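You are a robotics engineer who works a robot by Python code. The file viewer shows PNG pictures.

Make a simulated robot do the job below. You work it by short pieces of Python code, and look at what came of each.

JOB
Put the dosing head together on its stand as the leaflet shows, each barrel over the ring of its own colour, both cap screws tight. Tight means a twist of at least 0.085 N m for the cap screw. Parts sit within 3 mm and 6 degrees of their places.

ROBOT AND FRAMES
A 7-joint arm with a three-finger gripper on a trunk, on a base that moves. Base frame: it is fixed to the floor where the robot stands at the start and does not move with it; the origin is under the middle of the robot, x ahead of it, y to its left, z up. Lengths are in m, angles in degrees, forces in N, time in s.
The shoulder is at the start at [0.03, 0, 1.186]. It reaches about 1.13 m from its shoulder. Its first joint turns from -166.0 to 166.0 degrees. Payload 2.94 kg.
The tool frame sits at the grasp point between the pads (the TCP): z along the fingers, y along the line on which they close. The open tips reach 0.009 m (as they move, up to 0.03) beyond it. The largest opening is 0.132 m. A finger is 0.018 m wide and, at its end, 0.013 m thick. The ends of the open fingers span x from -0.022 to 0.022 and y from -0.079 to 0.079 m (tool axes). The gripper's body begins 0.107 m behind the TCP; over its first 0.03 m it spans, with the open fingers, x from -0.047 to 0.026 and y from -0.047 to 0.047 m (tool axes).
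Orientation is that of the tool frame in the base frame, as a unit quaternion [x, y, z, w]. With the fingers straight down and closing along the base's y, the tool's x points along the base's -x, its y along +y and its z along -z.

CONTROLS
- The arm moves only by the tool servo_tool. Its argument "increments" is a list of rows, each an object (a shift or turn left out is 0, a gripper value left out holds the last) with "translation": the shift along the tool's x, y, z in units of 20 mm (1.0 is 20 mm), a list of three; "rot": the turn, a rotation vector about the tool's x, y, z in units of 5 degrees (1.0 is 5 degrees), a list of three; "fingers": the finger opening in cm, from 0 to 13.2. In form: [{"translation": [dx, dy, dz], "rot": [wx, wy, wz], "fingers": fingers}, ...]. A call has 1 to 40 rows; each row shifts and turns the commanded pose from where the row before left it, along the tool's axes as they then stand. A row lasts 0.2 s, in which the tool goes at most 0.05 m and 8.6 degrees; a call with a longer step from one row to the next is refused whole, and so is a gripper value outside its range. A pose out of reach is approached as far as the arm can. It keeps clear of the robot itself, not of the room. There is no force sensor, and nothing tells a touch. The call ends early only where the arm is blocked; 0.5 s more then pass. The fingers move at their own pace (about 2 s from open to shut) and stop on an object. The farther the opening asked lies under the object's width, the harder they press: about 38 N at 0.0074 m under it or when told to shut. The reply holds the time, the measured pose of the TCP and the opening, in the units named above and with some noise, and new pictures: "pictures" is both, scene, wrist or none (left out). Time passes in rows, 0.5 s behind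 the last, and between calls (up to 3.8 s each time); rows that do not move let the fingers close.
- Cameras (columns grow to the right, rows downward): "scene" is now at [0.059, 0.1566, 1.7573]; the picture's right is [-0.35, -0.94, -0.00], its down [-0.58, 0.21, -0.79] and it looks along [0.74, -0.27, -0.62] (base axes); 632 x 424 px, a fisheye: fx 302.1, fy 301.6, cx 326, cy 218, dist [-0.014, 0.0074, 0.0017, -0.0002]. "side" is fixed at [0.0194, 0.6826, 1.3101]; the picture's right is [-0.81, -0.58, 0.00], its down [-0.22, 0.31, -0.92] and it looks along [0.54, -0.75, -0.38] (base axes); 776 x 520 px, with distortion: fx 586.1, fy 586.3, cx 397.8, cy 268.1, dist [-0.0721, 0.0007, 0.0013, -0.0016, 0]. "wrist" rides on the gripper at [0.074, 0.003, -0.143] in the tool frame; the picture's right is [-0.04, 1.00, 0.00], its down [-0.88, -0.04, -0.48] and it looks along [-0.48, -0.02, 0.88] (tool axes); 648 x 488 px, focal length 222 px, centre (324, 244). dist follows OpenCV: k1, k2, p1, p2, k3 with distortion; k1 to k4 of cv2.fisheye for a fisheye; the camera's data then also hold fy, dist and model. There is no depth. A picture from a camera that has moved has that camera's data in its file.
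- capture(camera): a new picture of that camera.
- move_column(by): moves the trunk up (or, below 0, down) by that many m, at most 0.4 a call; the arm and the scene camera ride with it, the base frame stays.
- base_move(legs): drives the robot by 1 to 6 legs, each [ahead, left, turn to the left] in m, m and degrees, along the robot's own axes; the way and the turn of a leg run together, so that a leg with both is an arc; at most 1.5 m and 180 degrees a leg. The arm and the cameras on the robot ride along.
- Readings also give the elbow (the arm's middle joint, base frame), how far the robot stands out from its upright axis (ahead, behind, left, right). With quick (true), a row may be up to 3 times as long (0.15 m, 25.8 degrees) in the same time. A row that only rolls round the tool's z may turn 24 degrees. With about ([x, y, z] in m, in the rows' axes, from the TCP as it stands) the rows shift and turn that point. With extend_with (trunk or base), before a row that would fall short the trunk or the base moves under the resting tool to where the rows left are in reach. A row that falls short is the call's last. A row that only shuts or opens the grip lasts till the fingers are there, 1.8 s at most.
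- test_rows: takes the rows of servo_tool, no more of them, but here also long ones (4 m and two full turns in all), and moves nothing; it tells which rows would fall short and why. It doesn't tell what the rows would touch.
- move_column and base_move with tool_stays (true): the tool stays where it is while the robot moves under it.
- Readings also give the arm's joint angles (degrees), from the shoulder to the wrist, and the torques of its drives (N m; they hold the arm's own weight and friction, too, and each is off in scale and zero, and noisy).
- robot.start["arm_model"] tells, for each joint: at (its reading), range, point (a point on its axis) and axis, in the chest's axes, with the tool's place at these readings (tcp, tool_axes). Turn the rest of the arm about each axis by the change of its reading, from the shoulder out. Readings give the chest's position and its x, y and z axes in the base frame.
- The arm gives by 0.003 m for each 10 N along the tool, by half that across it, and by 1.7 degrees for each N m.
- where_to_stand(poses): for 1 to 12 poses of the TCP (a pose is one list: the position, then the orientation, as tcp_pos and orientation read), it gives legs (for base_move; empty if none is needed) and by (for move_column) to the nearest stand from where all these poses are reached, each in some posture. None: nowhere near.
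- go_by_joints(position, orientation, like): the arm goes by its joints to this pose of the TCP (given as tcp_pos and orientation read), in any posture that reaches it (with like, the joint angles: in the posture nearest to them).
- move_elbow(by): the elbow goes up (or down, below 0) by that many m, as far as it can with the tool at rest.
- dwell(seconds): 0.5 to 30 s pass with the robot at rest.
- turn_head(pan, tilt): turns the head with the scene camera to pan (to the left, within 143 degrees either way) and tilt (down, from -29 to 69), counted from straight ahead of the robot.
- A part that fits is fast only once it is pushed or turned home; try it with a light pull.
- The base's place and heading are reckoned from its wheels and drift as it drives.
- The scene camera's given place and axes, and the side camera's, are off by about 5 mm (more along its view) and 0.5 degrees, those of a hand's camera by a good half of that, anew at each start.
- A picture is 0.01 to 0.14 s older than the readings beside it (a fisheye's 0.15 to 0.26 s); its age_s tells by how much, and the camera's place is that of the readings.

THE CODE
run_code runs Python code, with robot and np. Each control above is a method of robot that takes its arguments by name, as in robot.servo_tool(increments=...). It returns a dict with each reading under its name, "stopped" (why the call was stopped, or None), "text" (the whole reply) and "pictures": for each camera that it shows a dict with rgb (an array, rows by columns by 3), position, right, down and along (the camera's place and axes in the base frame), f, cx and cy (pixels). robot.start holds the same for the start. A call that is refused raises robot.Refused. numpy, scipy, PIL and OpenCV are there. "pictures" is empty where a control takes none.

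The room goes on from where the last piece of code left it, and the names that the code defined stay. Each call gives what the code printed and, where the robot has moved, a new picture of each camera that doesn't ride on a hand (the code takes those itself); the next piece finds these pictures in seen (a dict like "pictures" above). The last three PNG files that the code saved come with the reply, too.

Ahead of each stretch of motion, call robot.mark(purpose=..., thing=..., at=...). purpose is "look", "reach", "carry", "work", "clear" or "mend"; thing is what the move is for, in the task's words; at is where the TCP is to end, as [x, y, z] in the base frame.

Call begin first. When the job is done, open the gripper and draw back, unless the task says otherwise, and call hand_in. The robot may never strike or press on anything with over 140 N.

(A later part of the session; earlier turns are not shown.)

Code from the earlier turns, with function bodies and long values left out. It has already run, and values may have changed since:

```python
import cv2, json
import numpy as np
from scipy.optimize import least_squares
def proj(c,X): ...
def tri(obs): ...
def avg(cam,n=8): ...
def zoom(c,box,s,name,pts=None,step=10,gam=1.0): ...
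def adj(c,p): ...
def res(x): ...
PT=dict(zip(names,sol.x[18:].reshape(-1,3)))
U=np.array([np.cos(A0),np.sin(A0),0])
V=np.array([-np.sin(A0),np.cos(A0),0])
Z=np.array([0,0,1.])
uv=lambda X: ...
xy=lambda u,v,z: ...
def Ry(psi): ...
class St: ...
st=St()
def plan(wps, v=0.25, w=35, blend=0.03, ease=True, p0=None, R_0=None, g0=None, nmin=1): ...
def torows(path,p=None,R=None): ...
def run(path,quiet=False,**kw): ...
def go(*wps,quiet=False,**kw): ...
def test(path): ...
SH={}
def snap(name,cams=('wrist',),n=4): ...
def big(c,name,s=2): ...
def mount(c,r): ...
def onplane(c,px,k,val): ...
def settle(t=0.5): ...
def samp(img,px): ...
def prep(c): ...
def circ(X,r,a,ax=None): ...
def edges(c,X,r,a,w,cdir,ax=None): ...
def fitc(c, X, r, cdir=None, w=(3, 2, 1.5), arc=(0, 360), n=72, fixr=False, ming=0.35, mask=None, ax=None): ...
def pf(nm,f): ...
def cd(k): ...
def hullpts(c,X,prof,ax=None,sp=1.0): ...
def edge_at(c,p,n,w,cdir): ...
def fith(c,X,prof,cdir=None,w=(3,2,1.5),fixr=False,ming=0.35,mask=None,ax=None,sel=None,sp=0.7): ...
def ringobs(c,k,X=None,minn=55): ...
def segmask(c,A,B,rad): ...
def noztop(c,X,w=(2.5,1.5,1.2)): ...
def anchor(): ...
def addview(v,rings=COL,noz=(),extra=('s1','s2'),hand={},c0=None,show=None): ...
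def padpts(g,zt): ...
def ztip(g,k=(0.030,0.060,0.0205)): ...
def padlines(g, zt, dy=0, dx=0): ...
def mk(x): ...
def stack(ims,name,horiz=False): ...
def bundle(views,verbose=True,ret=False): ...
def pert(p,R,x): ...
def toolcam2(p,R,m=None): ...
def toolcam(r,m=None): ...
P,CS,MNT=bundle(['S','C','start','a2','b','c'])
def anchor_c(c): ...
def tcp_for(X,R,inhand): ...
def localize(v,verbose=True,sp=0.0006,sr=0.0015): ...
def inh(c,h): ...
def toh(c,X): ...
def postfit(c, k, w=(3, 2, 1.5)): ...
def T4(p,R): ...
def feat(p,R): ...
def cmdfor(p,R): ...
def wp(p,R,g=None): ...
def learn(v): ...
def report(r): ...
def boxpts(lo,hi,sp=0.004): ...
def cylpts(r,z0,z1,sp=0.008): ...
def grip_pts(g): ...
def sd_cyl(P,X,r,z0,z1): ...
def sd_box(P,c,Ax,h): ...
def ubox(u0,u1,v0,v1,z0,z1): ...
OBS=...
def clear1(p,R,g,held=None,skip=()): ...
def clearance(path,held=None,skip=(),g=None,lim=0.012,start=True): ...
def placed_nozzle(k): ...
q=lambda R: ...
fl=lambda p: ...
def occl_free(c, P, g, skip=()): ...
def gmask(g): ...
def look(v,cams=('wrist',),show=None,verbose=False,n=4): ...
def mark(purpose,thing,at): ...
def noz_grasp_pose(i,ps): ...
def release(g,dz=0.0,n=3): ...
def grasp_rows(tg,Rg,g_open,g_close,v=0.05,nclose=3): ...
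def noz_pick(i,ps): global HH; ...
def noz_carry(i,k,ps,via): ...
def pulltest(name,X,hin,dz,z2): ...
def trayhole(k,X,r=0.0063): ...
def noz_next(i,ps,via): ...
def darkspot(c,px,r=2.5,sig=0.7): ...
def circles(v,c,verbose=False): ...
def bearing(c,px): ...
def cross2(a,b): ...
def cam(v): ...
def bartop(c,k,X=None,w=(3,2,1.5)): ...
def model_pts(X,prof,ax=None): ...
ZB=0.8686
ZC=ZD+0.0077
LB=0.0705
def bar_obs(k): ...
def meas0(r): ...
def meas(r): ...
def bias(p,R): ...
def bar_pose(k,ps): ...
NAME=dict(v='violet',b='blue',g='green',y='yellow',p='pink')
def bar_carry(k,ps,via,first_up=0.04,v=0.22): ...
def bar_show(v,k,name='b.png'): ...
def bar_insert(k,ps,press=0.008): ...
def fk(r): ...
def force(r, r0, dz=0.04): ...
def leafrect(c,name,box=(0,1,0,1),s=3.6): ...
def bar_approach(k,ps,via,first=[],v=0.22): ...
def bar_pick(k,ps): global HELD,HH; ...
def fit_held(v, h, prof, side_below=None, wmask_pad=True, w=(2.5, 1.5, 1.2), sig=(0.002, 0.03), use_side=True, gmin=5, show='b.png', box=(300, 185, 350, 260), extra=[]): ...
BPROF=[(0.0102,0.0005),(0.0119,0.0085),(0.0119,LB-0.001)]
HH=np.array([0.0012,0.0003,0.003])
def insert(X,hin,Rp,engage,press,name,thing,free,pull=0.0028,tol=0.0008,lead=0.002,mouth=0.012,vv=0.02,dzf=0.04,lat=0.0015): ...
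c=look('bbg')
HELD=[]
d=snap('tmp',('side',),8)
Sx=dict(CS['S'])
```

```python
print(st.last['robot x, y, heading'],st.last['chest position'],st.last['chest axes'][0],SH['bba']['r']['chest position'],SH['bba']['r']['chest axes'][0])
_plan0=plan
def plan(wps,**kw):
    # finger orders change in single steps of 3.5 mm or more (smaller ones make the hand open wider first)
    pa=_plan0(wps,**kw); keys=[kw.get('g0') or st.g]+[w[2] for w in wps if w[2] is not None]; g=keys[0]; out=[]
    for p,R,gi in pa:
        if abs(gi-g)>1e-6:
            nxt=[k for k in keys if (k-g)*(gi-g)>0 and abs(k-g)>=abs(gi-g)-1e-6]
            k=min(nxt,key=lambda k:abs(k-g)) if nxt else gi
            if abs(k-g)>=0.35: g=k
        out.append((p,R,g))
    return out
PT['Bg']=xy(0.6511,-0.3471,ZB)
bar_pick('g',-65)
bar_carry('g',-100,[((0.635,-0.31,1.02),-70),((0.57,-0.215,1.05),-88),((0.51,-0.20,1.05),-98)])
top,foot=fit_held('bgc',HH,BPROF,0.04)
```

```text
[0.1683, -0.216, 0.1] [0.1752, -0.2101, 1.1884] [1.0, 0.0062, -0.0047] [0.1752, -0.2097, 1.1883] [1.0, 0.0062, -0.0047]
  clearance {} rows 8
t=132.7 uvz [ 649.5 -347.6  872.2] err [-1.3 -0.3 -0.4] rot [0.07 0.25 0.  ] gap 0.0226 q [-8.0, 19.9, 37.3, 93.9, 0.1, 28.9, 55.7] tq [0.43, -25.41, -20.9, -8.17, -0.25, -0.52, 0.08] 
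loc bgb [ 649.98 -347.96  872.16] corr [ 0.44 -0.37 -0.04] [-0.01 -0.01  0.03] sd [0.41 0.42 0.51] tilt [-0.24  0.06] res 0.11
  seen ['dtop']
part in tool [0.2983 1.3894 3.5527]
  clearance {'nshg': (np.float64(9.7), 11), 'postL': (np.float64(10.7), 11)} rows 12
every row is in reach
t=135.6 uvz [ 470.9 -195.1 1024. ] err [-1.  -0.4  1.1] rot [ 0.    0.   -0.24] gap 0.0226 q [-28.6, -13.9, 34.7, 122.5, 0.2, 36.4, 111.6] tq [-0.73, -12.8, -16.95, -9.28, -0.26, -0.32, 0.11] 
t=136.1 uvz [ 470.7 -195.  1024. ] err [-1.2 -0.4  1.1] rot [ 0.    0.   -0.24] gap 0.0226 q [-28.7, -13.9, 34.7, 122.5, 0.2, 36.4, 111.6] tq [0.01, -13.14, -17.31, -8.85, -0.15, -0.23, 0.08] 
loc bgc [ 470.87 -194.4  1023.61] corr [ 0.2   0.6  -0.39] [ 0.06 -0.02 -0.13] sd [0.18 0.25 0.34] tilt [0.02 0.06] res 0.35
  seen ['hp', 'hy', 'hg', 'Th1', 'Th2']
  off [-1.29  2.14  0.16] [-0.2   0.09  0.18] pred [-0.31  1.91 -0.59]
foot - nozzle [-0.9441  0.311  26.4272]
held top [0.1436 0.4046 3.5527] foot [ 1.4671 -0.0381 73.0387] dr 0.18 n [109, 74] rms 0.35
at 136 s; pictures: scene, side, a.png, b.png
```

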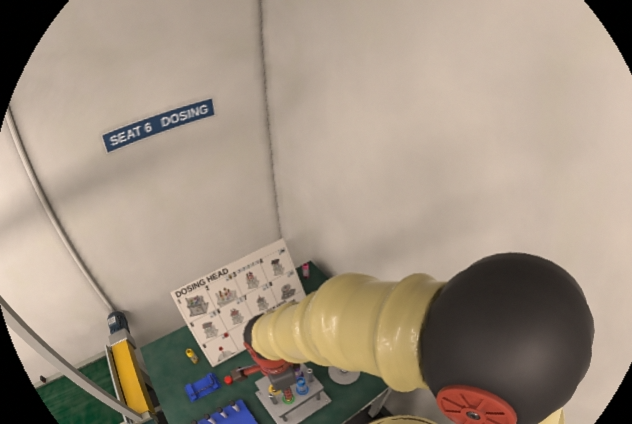

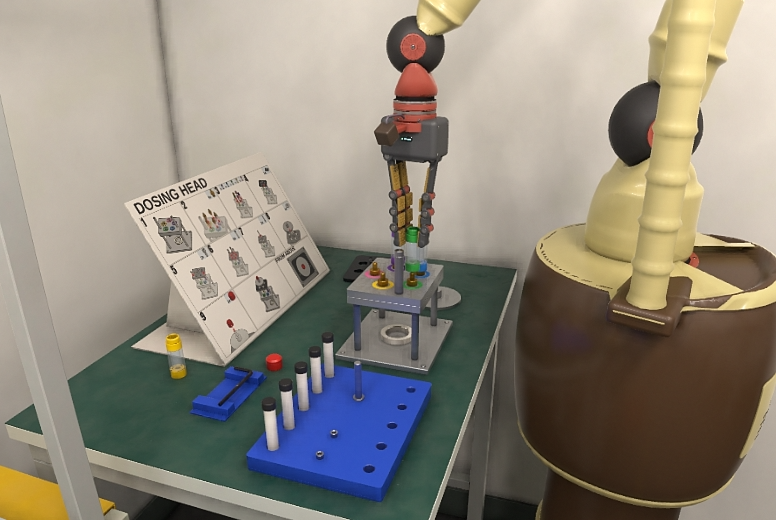

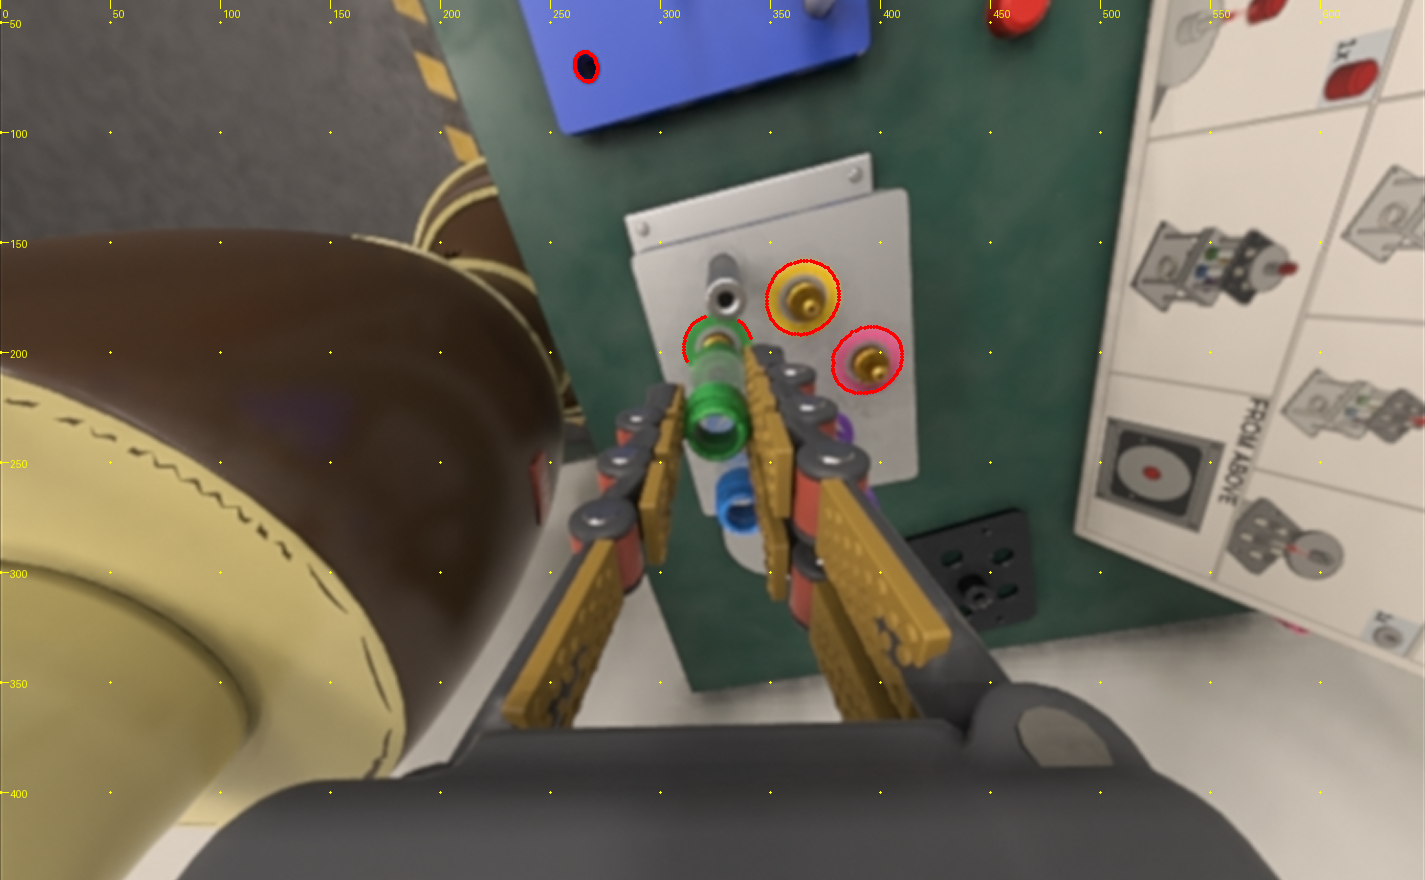

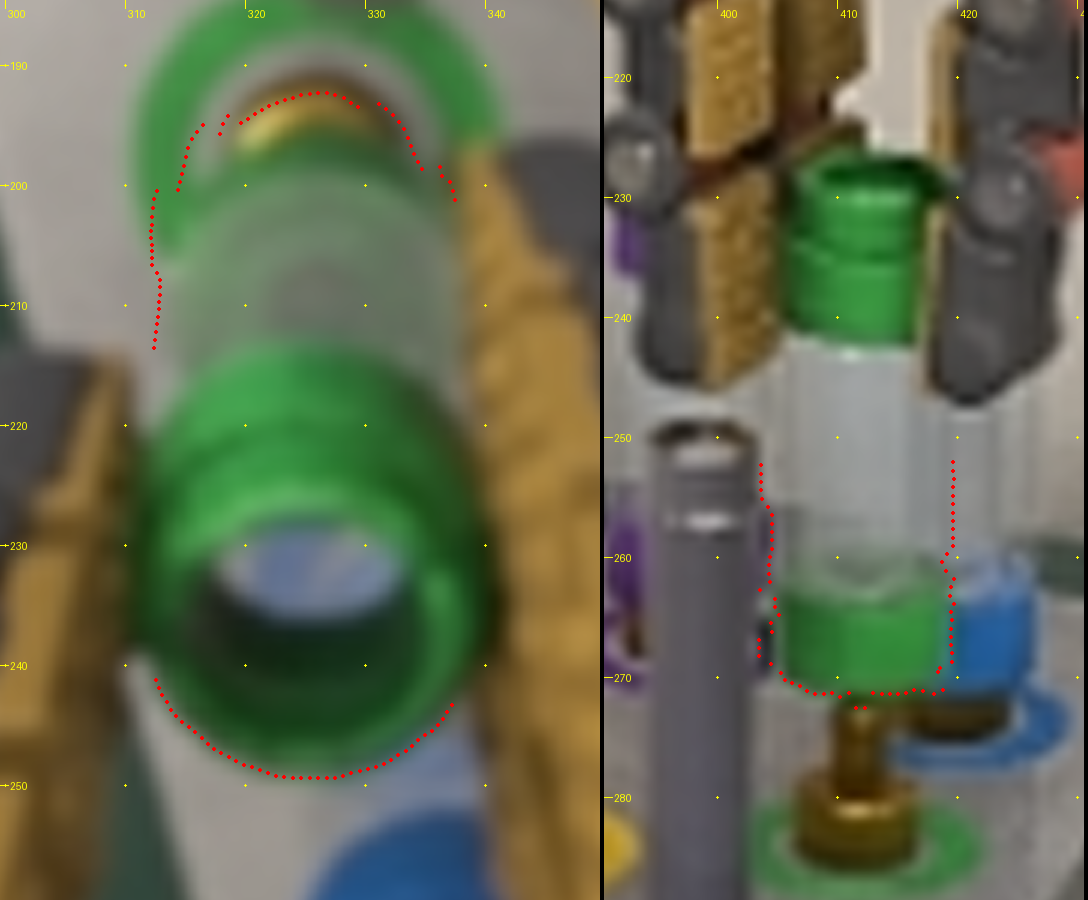

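```python
HH=np.array([0.0,0.0003,0.00355])
def bar_seat(k,ps):
    global HELD
    c=insert(PT['h'+k]*[1,1,0]+Z*ZC,HH+[0,0,LB],Ry(ps),0.006,0.004,'b%sd'%k,NAME[k]+' barrel onto its nozzle','b%sc'%k,tol=0.0015,dzf=0.07,mouth=0.0135,pull=0)
    mark('clear',NAME[k]+' barrel',st.p+Z*0.04)
    release(2.9,0.0035,2); HELD=[]; OBS.update(bar_obs('h'+k))
bar_seat('g',-100)
tg,Rg=bar_pose('y',-60); print({k:round(v*1000,1) for k,v in clear1(tg,Rg,0.036).items() if v<0.03})
bar_approach('y',-60,[((0.56,-0.13,1.055),-88),((0.74,-0.02,1.03),-65)],first=[(st.p+Z*0.048,None,2.9)])
```

```text
t=137.3 uvz [ 471.2 -194.7 1011.5] err [-0.7 -0.2  0.6] rot [ 0.16 -0.04 -0.08] gap 0.0226 q [-28.4, -13.0, 35.9, 122.5, 0.4, 34.4, 111.2] tq [0.76, -13.35, -17.3, -8.68, -0.26, -0.21, 0.06] 
loc bgd1 [ 470.77 -195.19 1010.83] corr [-0.4  -0.45 -0.67] [-0.01 -0.01 -0.24] sd [0.17 0.21 0.31] tilt [0.05 0.15] res 0.36
  seen ['hp', 'hy', 'hg', 'Th1', 'Th2']
part - place [-1.0587 -0.452   5.9729] force [-0.1  0.8 -0.1]
t=138.5 uvz [ 471.9 -195.  1005.4] err [ 0.6 -0.1  4.5] rot [ 0.22 -0.14  0.24] gap 0.0226 q [-28.2, -12.4, 36.3, 122.2, 0.5, 33.5, 110.4] tq [0.47, -8.93, -13.5, -6.5, -0.37, -0.59, -0.02] 
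loc bgd2 [ 471.01 -195.86 1005.36] corr [-0.93 -0.87 -0.04] [ 0.06  0.03 -0.21] sd [0.17 0.23 0.31] tilt [0.11 0.28] res 0.5
  seen ['hp', 'hy', 'hg', 'Th1', 'Th2']
pressed: part - place [-0.7452 -0.9466  0.4985] force [-1.4  1.  11.7]
{'leaflet': np.float64(13.1), 'By': np.float64(5.8)}
  clearance {'bhg': (np.float64(2.1), 0), 'bnhg': (np.float64(3.8), 0), 'By': (np.float64(6.5), 13), 'postL': (np.float64(10.9), 0), 'bhb': (np.float64(11.1), 0)} rows 14
every row is in reach
t=143.2 uvz [803.   -1.2 901.5] err [ 0.1  1.9 -1.1] rot [-0.    0.    0.34] gap 0.0335 q [-38.5, 42.3, 23.3, 64.3, 0.0, 49.6, 81.0] tq [-0.02, -36.71, -24.59, -10.58, -0.19, -0.36, 0.12] 
t=143.7 uvz [803.1  -1.4 901.4] err [ 0.1  1.7 -1.2] rot [ 0.02 -0.16  0.34] gap 0.0335 q [-38.5, 42.2, 23.4, 64.4, 0.0, 49.6, 81.1] tq [0.02, -36.6, -24.84, -10.89, -0.14, -0.31, 0.1] 
loc bya [802.86  -1.32 901.46] corr [-0.21  0.09  0.06] [-0.01  0.01 -0.04] sd [0.58 0.58 0.53] tilt [0.15 0.01] res 0.27
  seen ['dtop']
  off [-1.7   3.77 -0.68] [ 0.02 -0.24  0.5 ] pred [-1.6   2.03  0.46]
rim [803.15  -3.26 868.6 ] r=10.11 rms=0.14 n=41 px=[324.21 223.71]
outline [803.2   -2.83 868.6 ] r=10.41 rms=0.18 n=168 px=[324.5  223.33]
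moved by [-0.104  -0.3569  0.    ] [-0.0537  0.0682  0.    ]
part in tool [-1.6113 -0.677  32.8653]
at 144 s; pictures: scene, side, c.png, b.png
```

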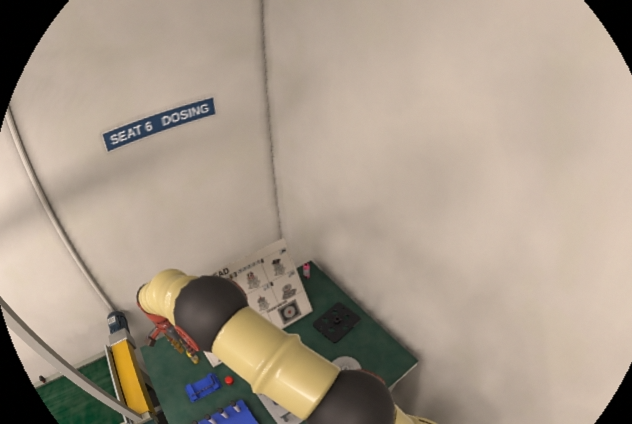

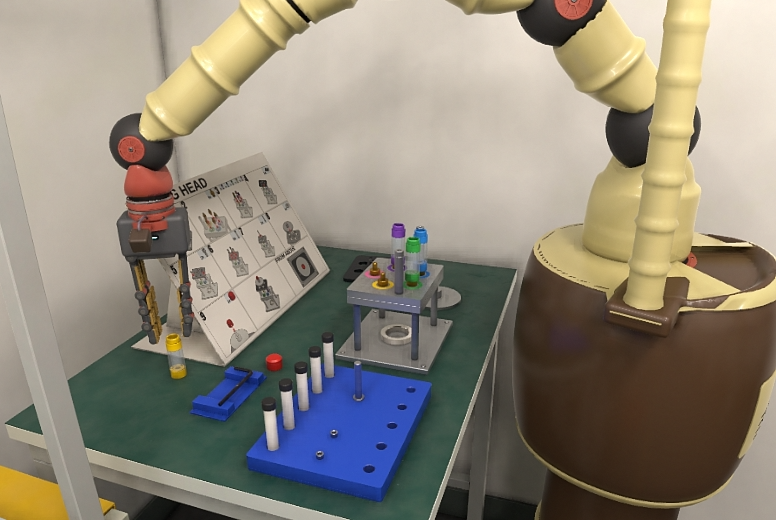

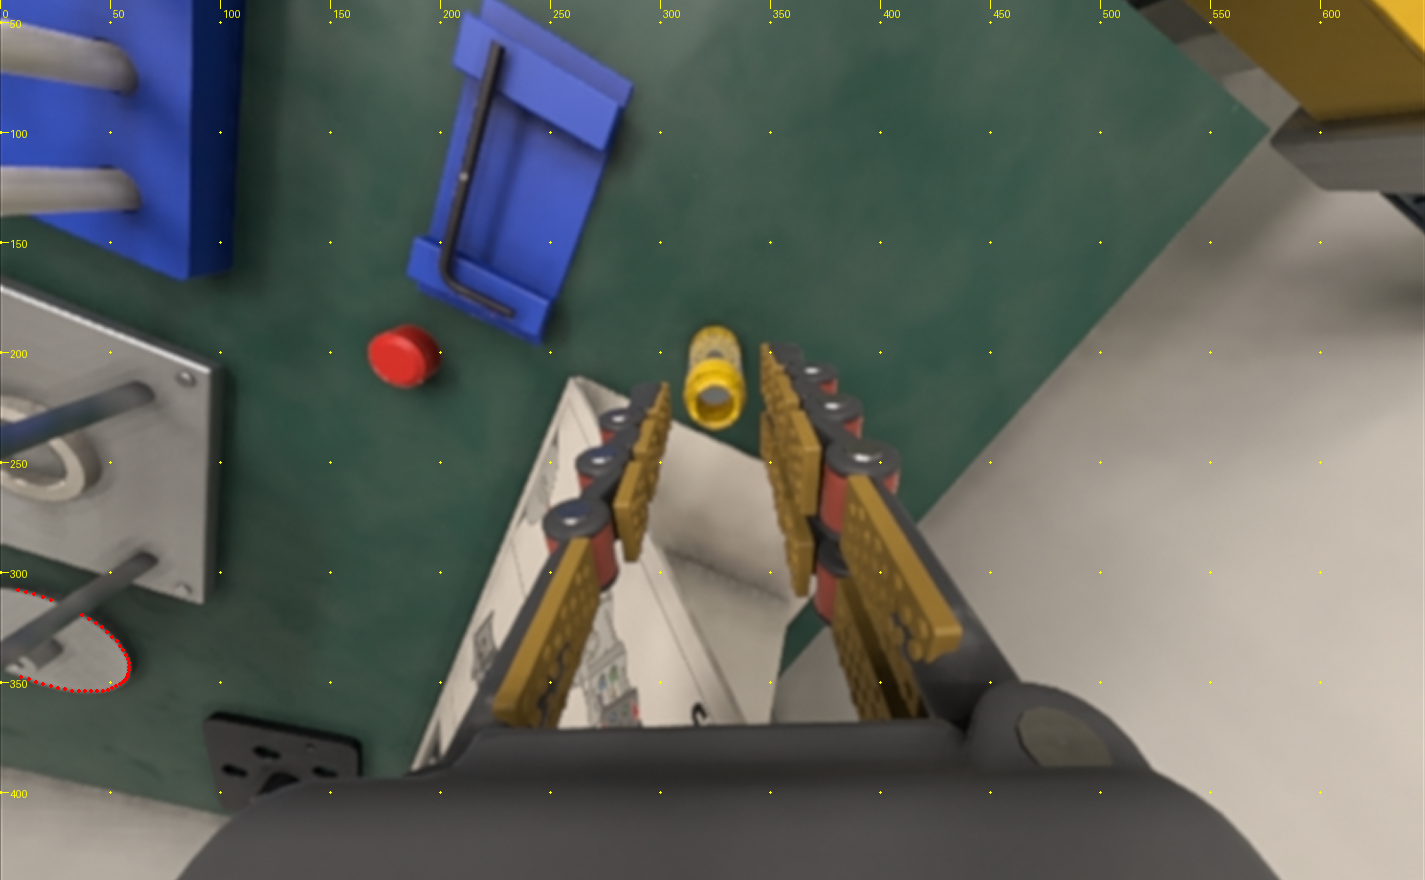

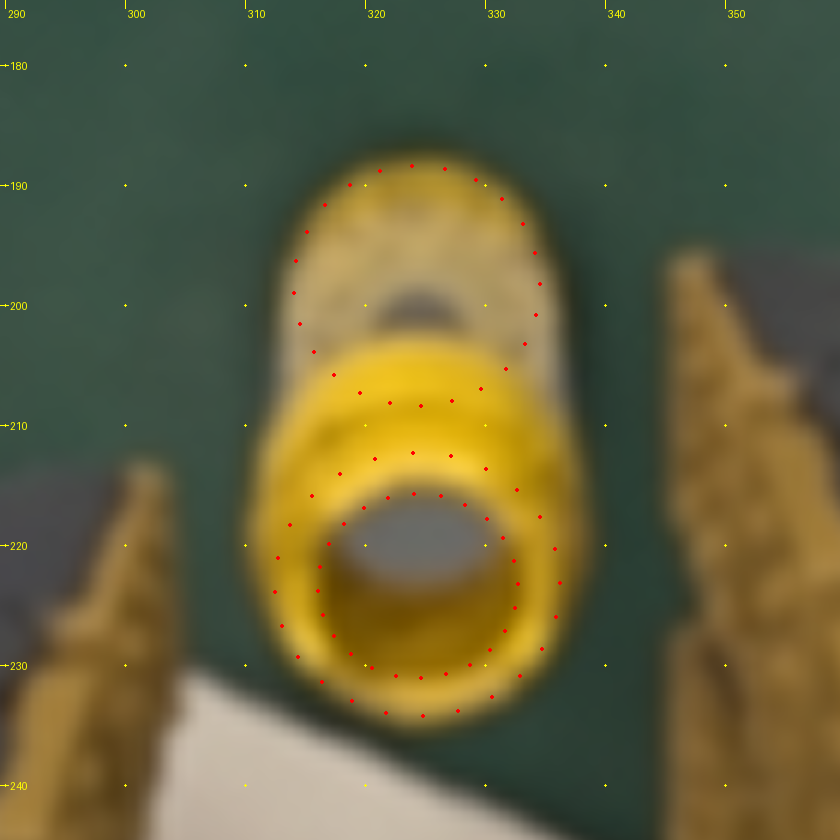

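```python
bar_pick('y',-60)
bar_carry('y',-25,[((0.77,-0.01,0.99),-56),((0.63,-0.11,1.05),-36),((0.55,-0.165,1.05),-26)])
top,foot=fit_held('byc',HH,BPROF,0.04)
```

```text
clearance {} rows 8
t=146.4 uvz [802.5  -3.6 872.9] err [-0.4 -0.4  0.3] rot [-0.27  0.22 -0.02] gap 0.0223 q [-38.4, 44.6, 23.9, 63.4, 0.0, 48.0, 81.5] tq [0.19, -36.97, -24.82, -10.7, -0.12, -0.23, 0.06] 
loc byb [802.3   -3.42 872.68] corr [-0.17  0.2  -0.22] [ 0.04 -0.02 -0.05] sd [0.59 0.64 0.6 ] tilt [-0.19 -0.23] res 1.08
  seen ['dtop']
part in tool [-0.1     0.9667  4.0712]
  clearance {'nshy': (np.float64(10.0), 12)} rows 13
every row is in reach
t=149.5 uvz [ 517.4 -181.7 1023.7] err [ 0.6 -1.4  0.3] rot [-0.    0.    0.09] gap 0.0223 q [-29.1, -8.5, 34.8, 115.3, 0.1, 38.1, 36.8] tq [-0.03, -15.61, -18.42, -9.31, -0.18, -0.28, 0.15] 
t=150.0 uvz [ 517.2 -181.5 1023.8] err [ 0.3 -1.2  0.4] rot [-0.    0.    0.09] gap 0.0223 q [-29.1, -8.4, 34.8, 115.3, 0.1, 38.2, 36.8] tq [0.25, -16.22, -18.6, -9.14, -0.06, -0.19, 0.07] 
loc byc [ 518.13 -181.59 1023.44] corr [ 0.97 -0.06 -0.36] [ 0.04 -0.05 -0.05] sd [0.24 0.21 0.26] tilt [0.05 0.04] res 0.43
  seen ['hy', 'hg', 'hb', 'hv', 's1', 's2', 'sp', 'dtop', 'Th1', 'Th2', 'Th3']
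  off [0.4  0.83 0.1 ] [-0.16  0.09  0.38] pred [-0.88  2.11  0.05]
foot - nozzle [ 1.3574 -1.2119 25.7531]
held top [-0.0432  0.5484  4.0712] foot [ 0.3824  0.0165 73.5679] dr 0.05 n [99, 72] rms 0.27
at 150 s; pictures: scene, side, a.png, b.png
```

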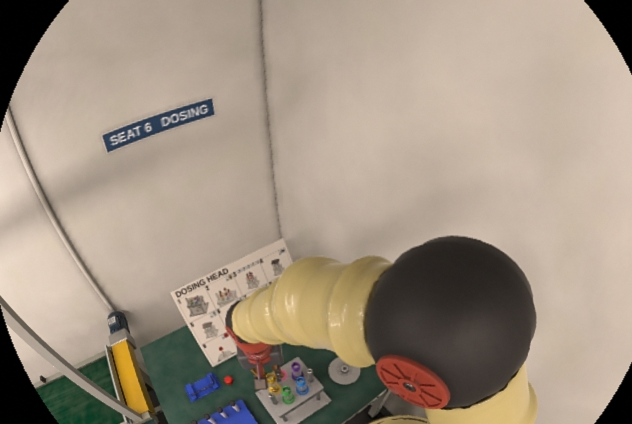

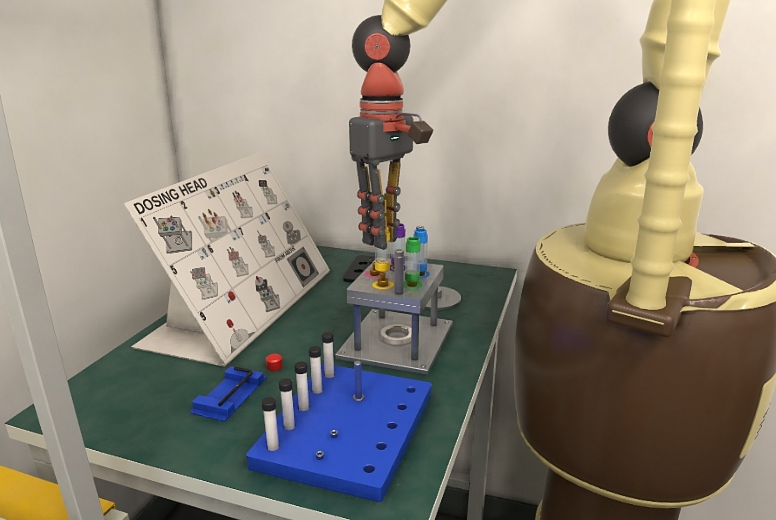

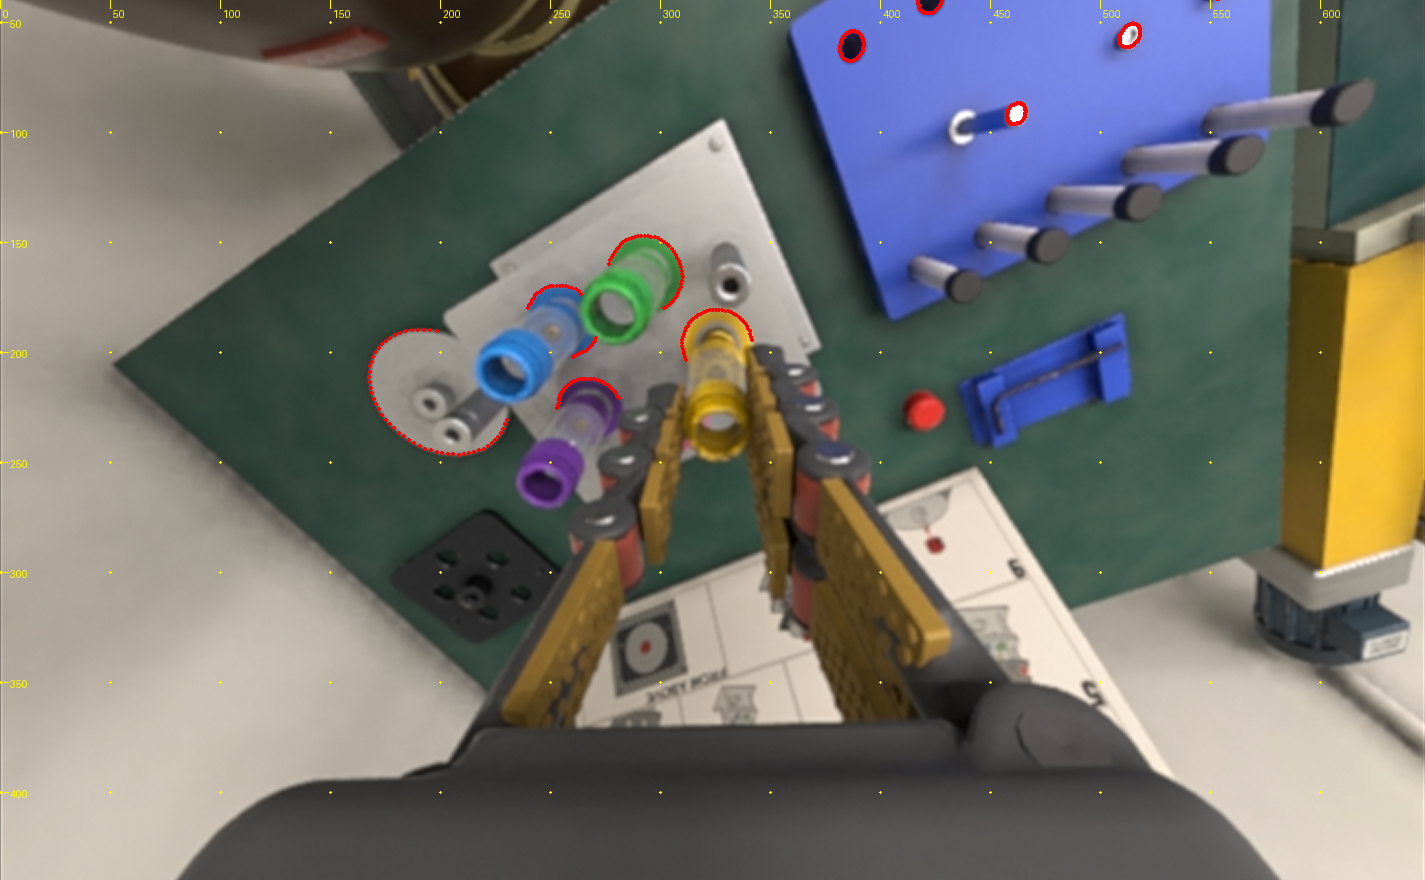

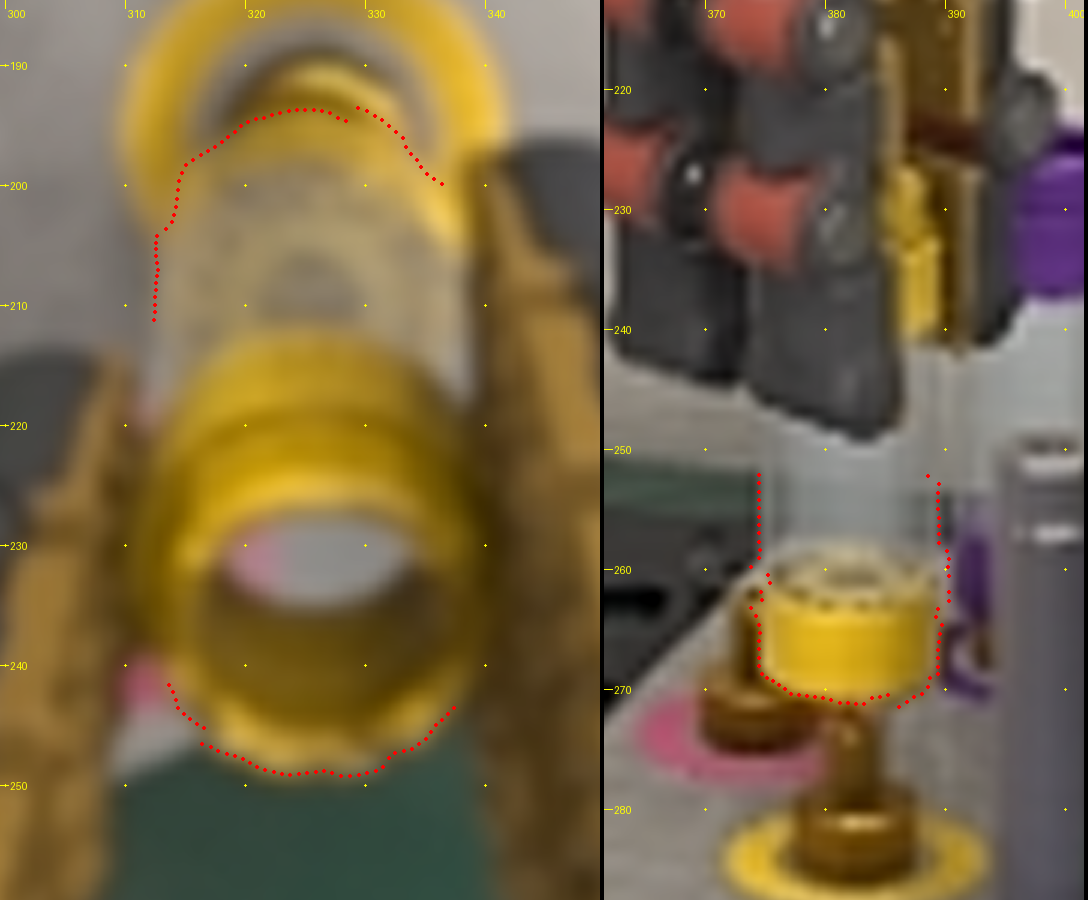

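```python
HH=np.array([0.0001,0.0003,0.0041])
bar_seat('y',-25)
bar_approach('p',-20,[((0.64,-0.38,1.06),-23),((0.80,-0.545,1.02),-20)],first=[(st.p+Z*0.05,None,2.9)])
```

```text
t=151.5 uvz [ 515.8 -179.9 1011.4] err [-1.1  0.3 -0. ] rot [-0.19 -0.17  0.09] gap 0.0223 q [-29.5, -7.8, 35.7, 115.4, -0.1, 36.3, 37.4] tq [-0.83, -15.08, -17.9, -8.71, -0.03, 0.08, 0.13] 
loc byd1 [ 516.39 -180.17 1011.57] corr [ 0.62 -0.23  0.17] [ 0.2  -0.04 -0.06] sd [0.21 0.22 0.31] tilt [0.21 0.01] res 0.45
  seen ['hy', 'hg', 'hb', 'hv', 's1', 's2', 'sp', 'dtop', 'Th1', 'Th2', 'Th3']
part - place [-0.1941  0.1341  6.1609] force [ 0.8 -0.5  1. ]
t=152.6 uvz [ 517.1 -179.8 1005.1] err [0.4 0.4 3.7] rot [ 0.05 -0.51  0.09] gap 0.0223 q [-29.4, -7.4, 36.3, 115.5, 0.1, 35.1, 37.1] tq [0.02, -12.18, -14.51, -6.36, -0.08, 0.34, 0.1] 
loc byd2 [ 516.27 -179.86 1004.8 ] corr [-0.8  -0.03 -0.3 ] [-0.02  0.06 -0.05] sd [0.22 0.19 0.29] tilt [0.46 0.02] res 0.38
  seen ['hy', 'hg', 'hb', 'hv', 's1', 's2', 'sp', 'dtop', 'Th1', 'Th2', 'Th3']
pressed: part - place [ 0.0023  0.4605 -0.6083] force [1.4 0.3 8.1]
  clearance {'bhy': (np.float64(2.1), 1), 'bnhy': (np.float64(3.5), 1), 'Bp': (np.float64(6.5), 17), 'bhg': (np.float64(11.9), 0)} rows 18
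every row is in reach
t=157.6 uvz [ 907.1 -550.3  902.6] err [2.6 2.  0. ] rot [0.07 0.22 0.25] gap 0.0336 q [3.1, 63.3, 11.3, 39.5, 0.1, 65.7, -0.6] tq [0.22, -42.19, -26.36, -12.3, -0.08, -0.24, 0.05] 
t=158.1 uvz [ 907.  -550.7  902.4] err [ 2.5  1.6 -0.2] rot [0.15 0.07 0.25] gap 0.0336 q [3.2, 63.2, 11.3, 39.6, 0.1, 65.6, -0.6] tq [-0.24, -41.77, -26.63, -12.38, -0.1, -0.19, 0.07] 
loc bpa [ 906.97 -550.68  902.4 ] corr [0. 0. 0.] [0. 0. 0.] sd [0.6 0.6 0.6] tilt [-0.07  0.15] res None
  seen []
  off [3.38 3.74 1.25] [0.1  0.08 0.42] pred [0.9  2.16 1.45]
rim [ 904.62 -551.65  868.6 ] r=10.38 rms=0.23 n=39 px=[322.87 219.36]
outline [ 904.51 -551.74  868.6 ] r=10.49 rms=0.23 n=137 px=[322.72 219.28]
moved by [0.0224 0.2758 0.    ] [-0.0939  0.1862  0.    ]
part in tool [ 1.8519 -1.8415 33.8003]
at 158 s; pictures: scene, side, c.png, b.png
```

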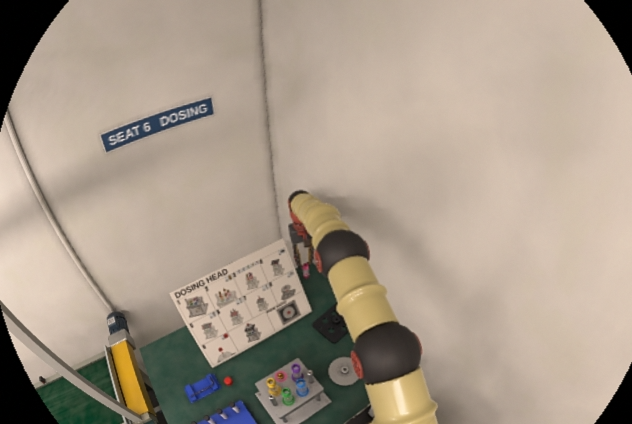

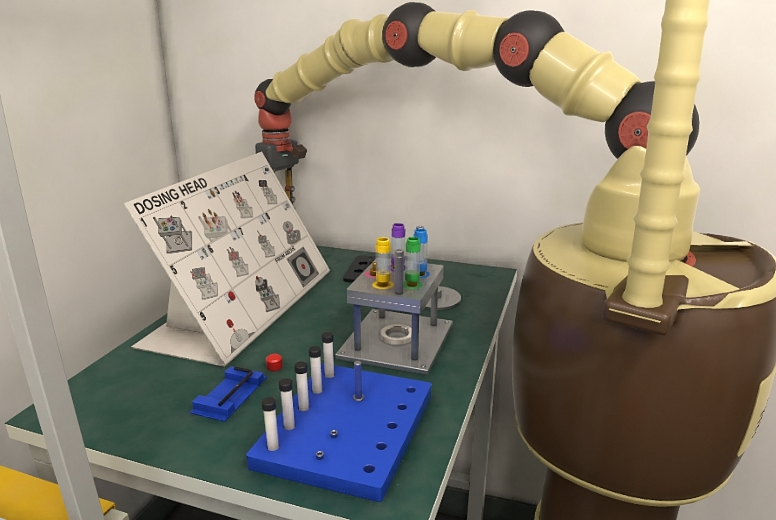

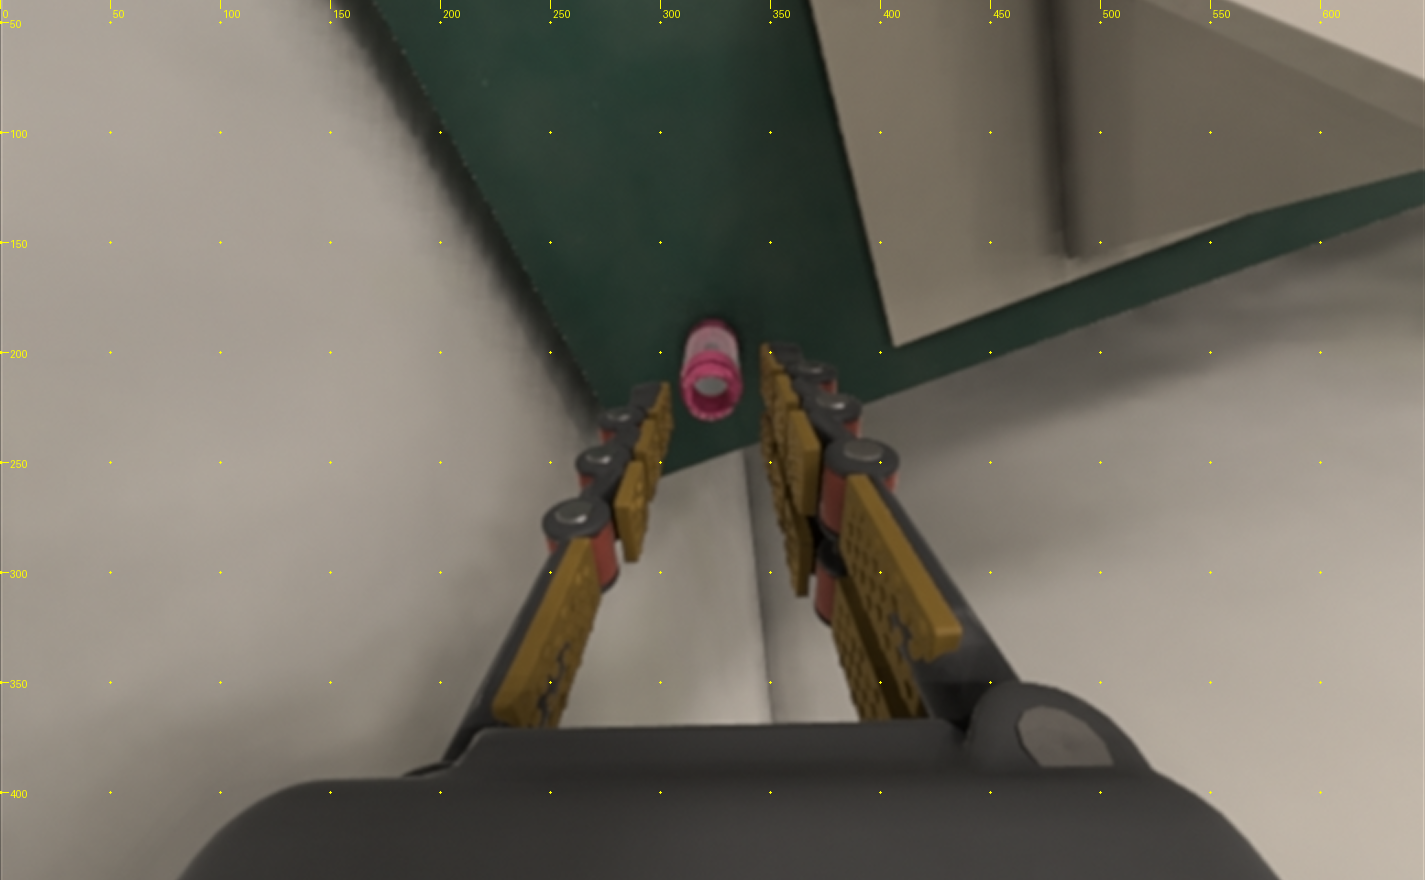

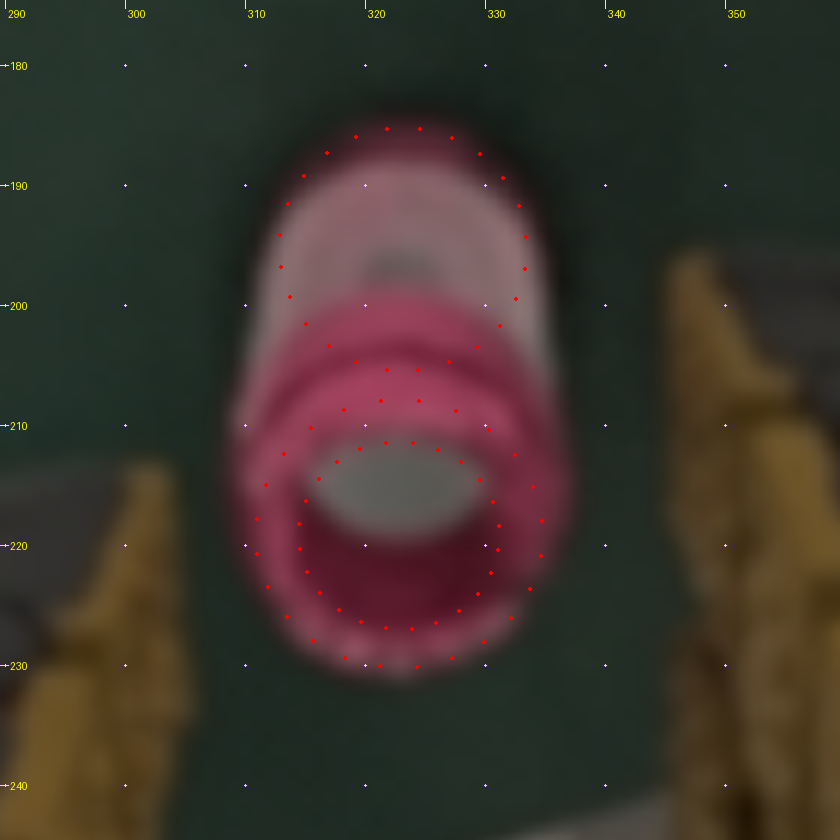

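```python
bar_pick('p',-20)
bar_carry('p',-90,[((0.79,-0.545,0.96),-22),((0.67,-0.41,1.02),-52),((0.60,-0.235,1.05),-86)],first_up=0.03)
top,foot=fit_held('bpc',HH,BPROF,0.04,use_side=False)
```

```text
clearance {} rows 8
t=160.8 uvz [ 904.2 -551.3  871.2] err [-0.3  0.8 -1.4] rot [-0.29  0.22  0.02] gap 0.0225 q [3.2, 64.8, 12.2, 39.5, -0.2, 63.1, -0.3] tq [-0.03, -41.85, -26.53, -12.45, -0.14, -0.19, 0.08] 
loc bpb [ 904.17 -551.26  871.2 ] corr [0. 0. 0.] [0. 0. 0.] sd [0.6 0.6 0.6] tilt [-0.22 -0.29] res None
  seen []
part in tool [-0.5272 -0.2586  2.6006]
  clearance {'nshp': (np.float64(9.2), 16)} rows 17
every row is in reach
t=164.7 uvz [ 546.3 -218.5 1020.5] err [ 2.  -0.4 -1.4] rot [0.25 0.04 0.27] gap 0.0225 q [-23.2, -6.4, 35.6, 111.6, 0.6, 39.1, 95.4] tq [0.5, -16.73, -19.15, -9.43, -0.11, -0.31, 0.05] 
t=165.2 uvz [ 546.5 -219.  1020.3] err [ 2.2 -0.9 -1.6] rot [0.25 0.04 0.27] gap 0.0225 q [-23.2, -6.3, 35.6, 111.5, 0.6, 39.1, 95.3] tq [-0.2, -17.5, -19.46, -9.2, -0.24, -0.21, 0.17] 
loc bpc [ 545.45 -218.94 1021.4 ] corr [-1.03  0.02  1.1 ] [ 0.06  0.04 -0.04] sd [0.23 0.29 0.54] tilt [-0.08  0.31] res 0.37
  seen ['hp', 'hy', 'hg', 'hb', 'Th1']
  off [ 0.88  1.39 -0.37] [0.11 0.1  0.61] pred [-0.28  2.28  0.14]
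foot - nozzle [ 1.0705 -0.4731 25.1957]
held top [-0.3058  0.5828  2.6006] foot [-0.4828 -0.0206 72.0978] dr -0.09 n [97] rms 0.3
at 165 s; pictures: scene, side, a.png, b.png
```

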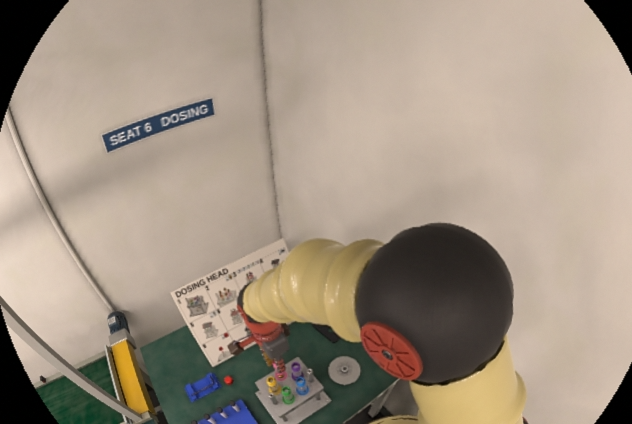

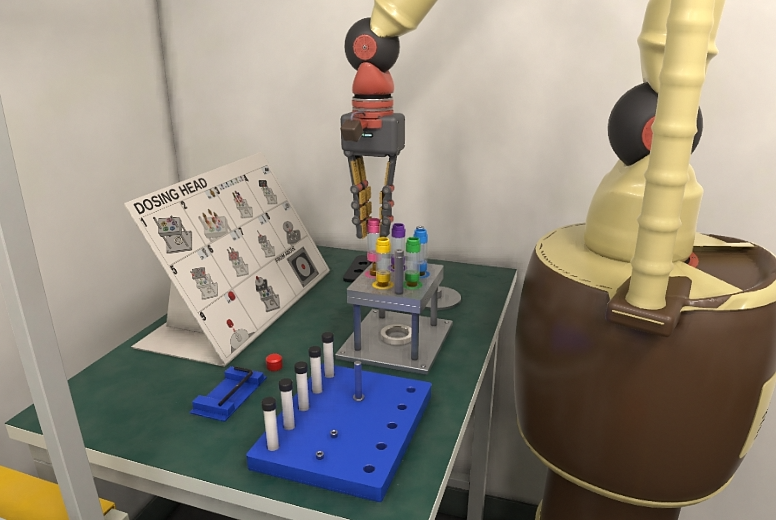

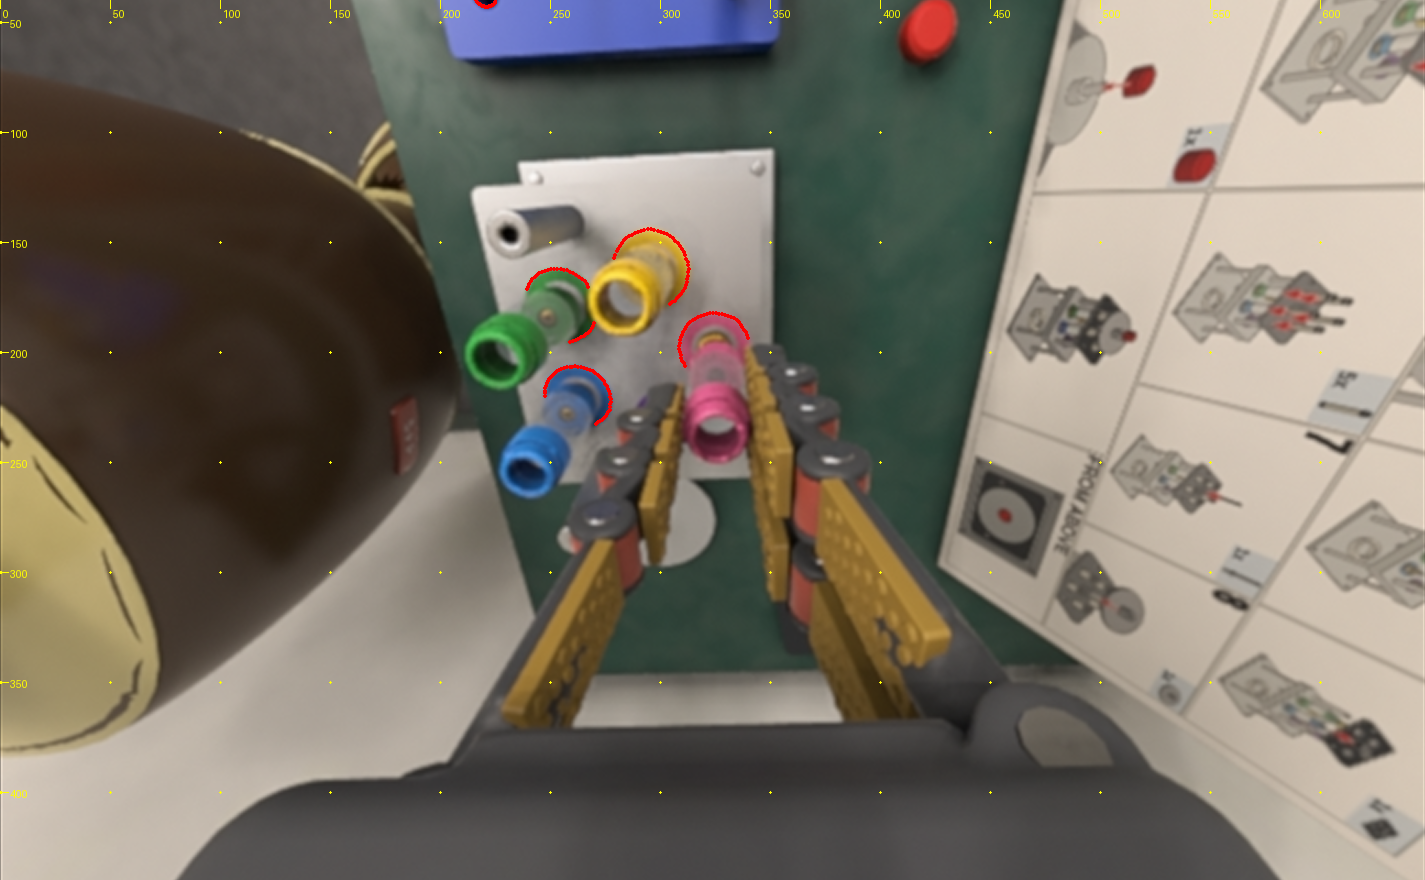

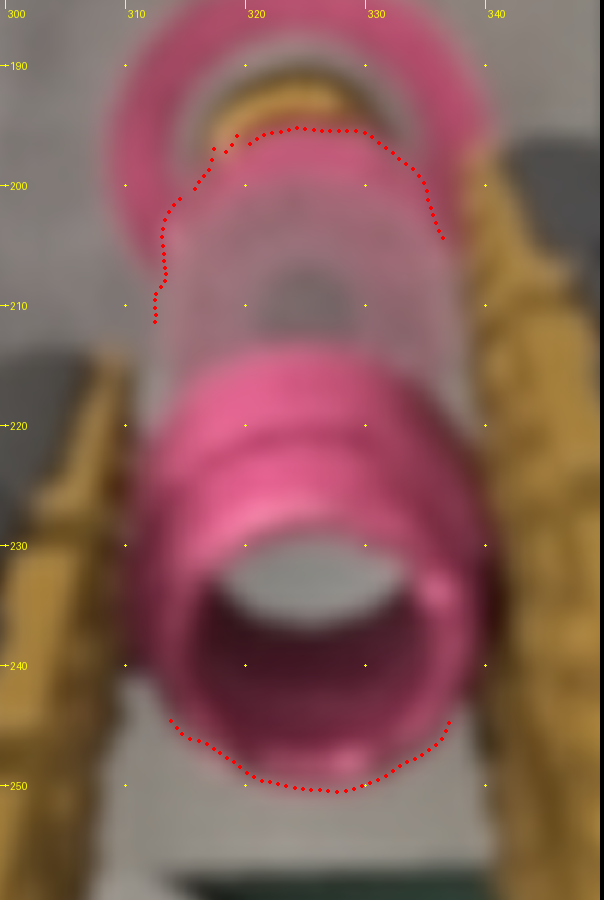

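```python
HH=np.array([-0.0003,0.0003,0.0026])
bar_seat('p',-90)
def rect(c,X,half,z,s,ang=0):
    # view from above on the plane z, far side (+u) up, left (+v) to the left
    n=int(2*half*1000*s); a=np.linspace(half,-half,n); Pp=X*[1,1,0]+Z*z+a[:,None,None]*U+a[None,:,None]*V
    px=proj(c,Pp.reshape(-1,3)).reshape(n,n,2).astype(np.float32); return cv2.remap(c['rgb'],px[...,0],px[...,1],cv2.INTER_CUBIC)
def gam(im,g=0.5): return (255*(im/255.)**g).astype(np.uint8)
ims=[gam(rect(cam(v),PT['plate'],0.1,0.806,2.4)) for v in ['g','n2c','m0','bva','bvc','n4c']]
stack([np.hstack(ims[:3]),np.hstack(ims[3:])],'a.png')
zoom(cam('bva'),(500,0,648,175),7,'b.png',gam=0.5)
```

```text
t=166.5 uvz [ 543.8 -216.8 1011.4] err [-0.5  0.9  1.5] rot [-0.21 -0.29 -0.3 ] gap 0.0225 q [-23.8, -6.0, 36.4, 111.9, -0.3, 37.1, 97.1] tq [-0.49, -16.46, -18.78, -8.96, 0.11, 0.0, 0.08] 
loc bpd1 [ 543.97 -216.99 1011.39] corr [ 0.15 -0.24 -0.01] [ 0.01 -0.01 -0.01] sd [0.2  0.23 0.38] tilt [ 0.3 -0.2] res 0.32
  seen ['hp', 'hy', 'hg', 'hb', 'Th1']
part - place [0.0317 0.4186 7.4859] force [ 0.7 -1.4  1. ]
t=167.7 uvz [ 544.5 -216.2 1003.9] err [0.4 1.1 4. ] rot [ 0.02 -0.41 -0.21] gap 0.0225 q [-23.7, -5.4, 36.9, 111.8, -0.1, 36.1, 96.9] tq [-0.32, -12.86, -14.96, -6.29, -0.25, -0.07, 0.13] 
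loc bpd2 [ 543.79 -217.26 1003.96] corr [-0.72 -1.03  0.06] [-0.   -0.   -0.04] sd [0.19 0.25 0.38] tilt [0.42 0.01] res 0.45
  seen ['hp', 'hy', 'hg', 'hb', 'Th1']
pressed: part - place [0.0045 0.4189 0.0502] force [ 0.3  0.  10.2]
at 169 s; pictures: scene, side, a.png, b.png
```

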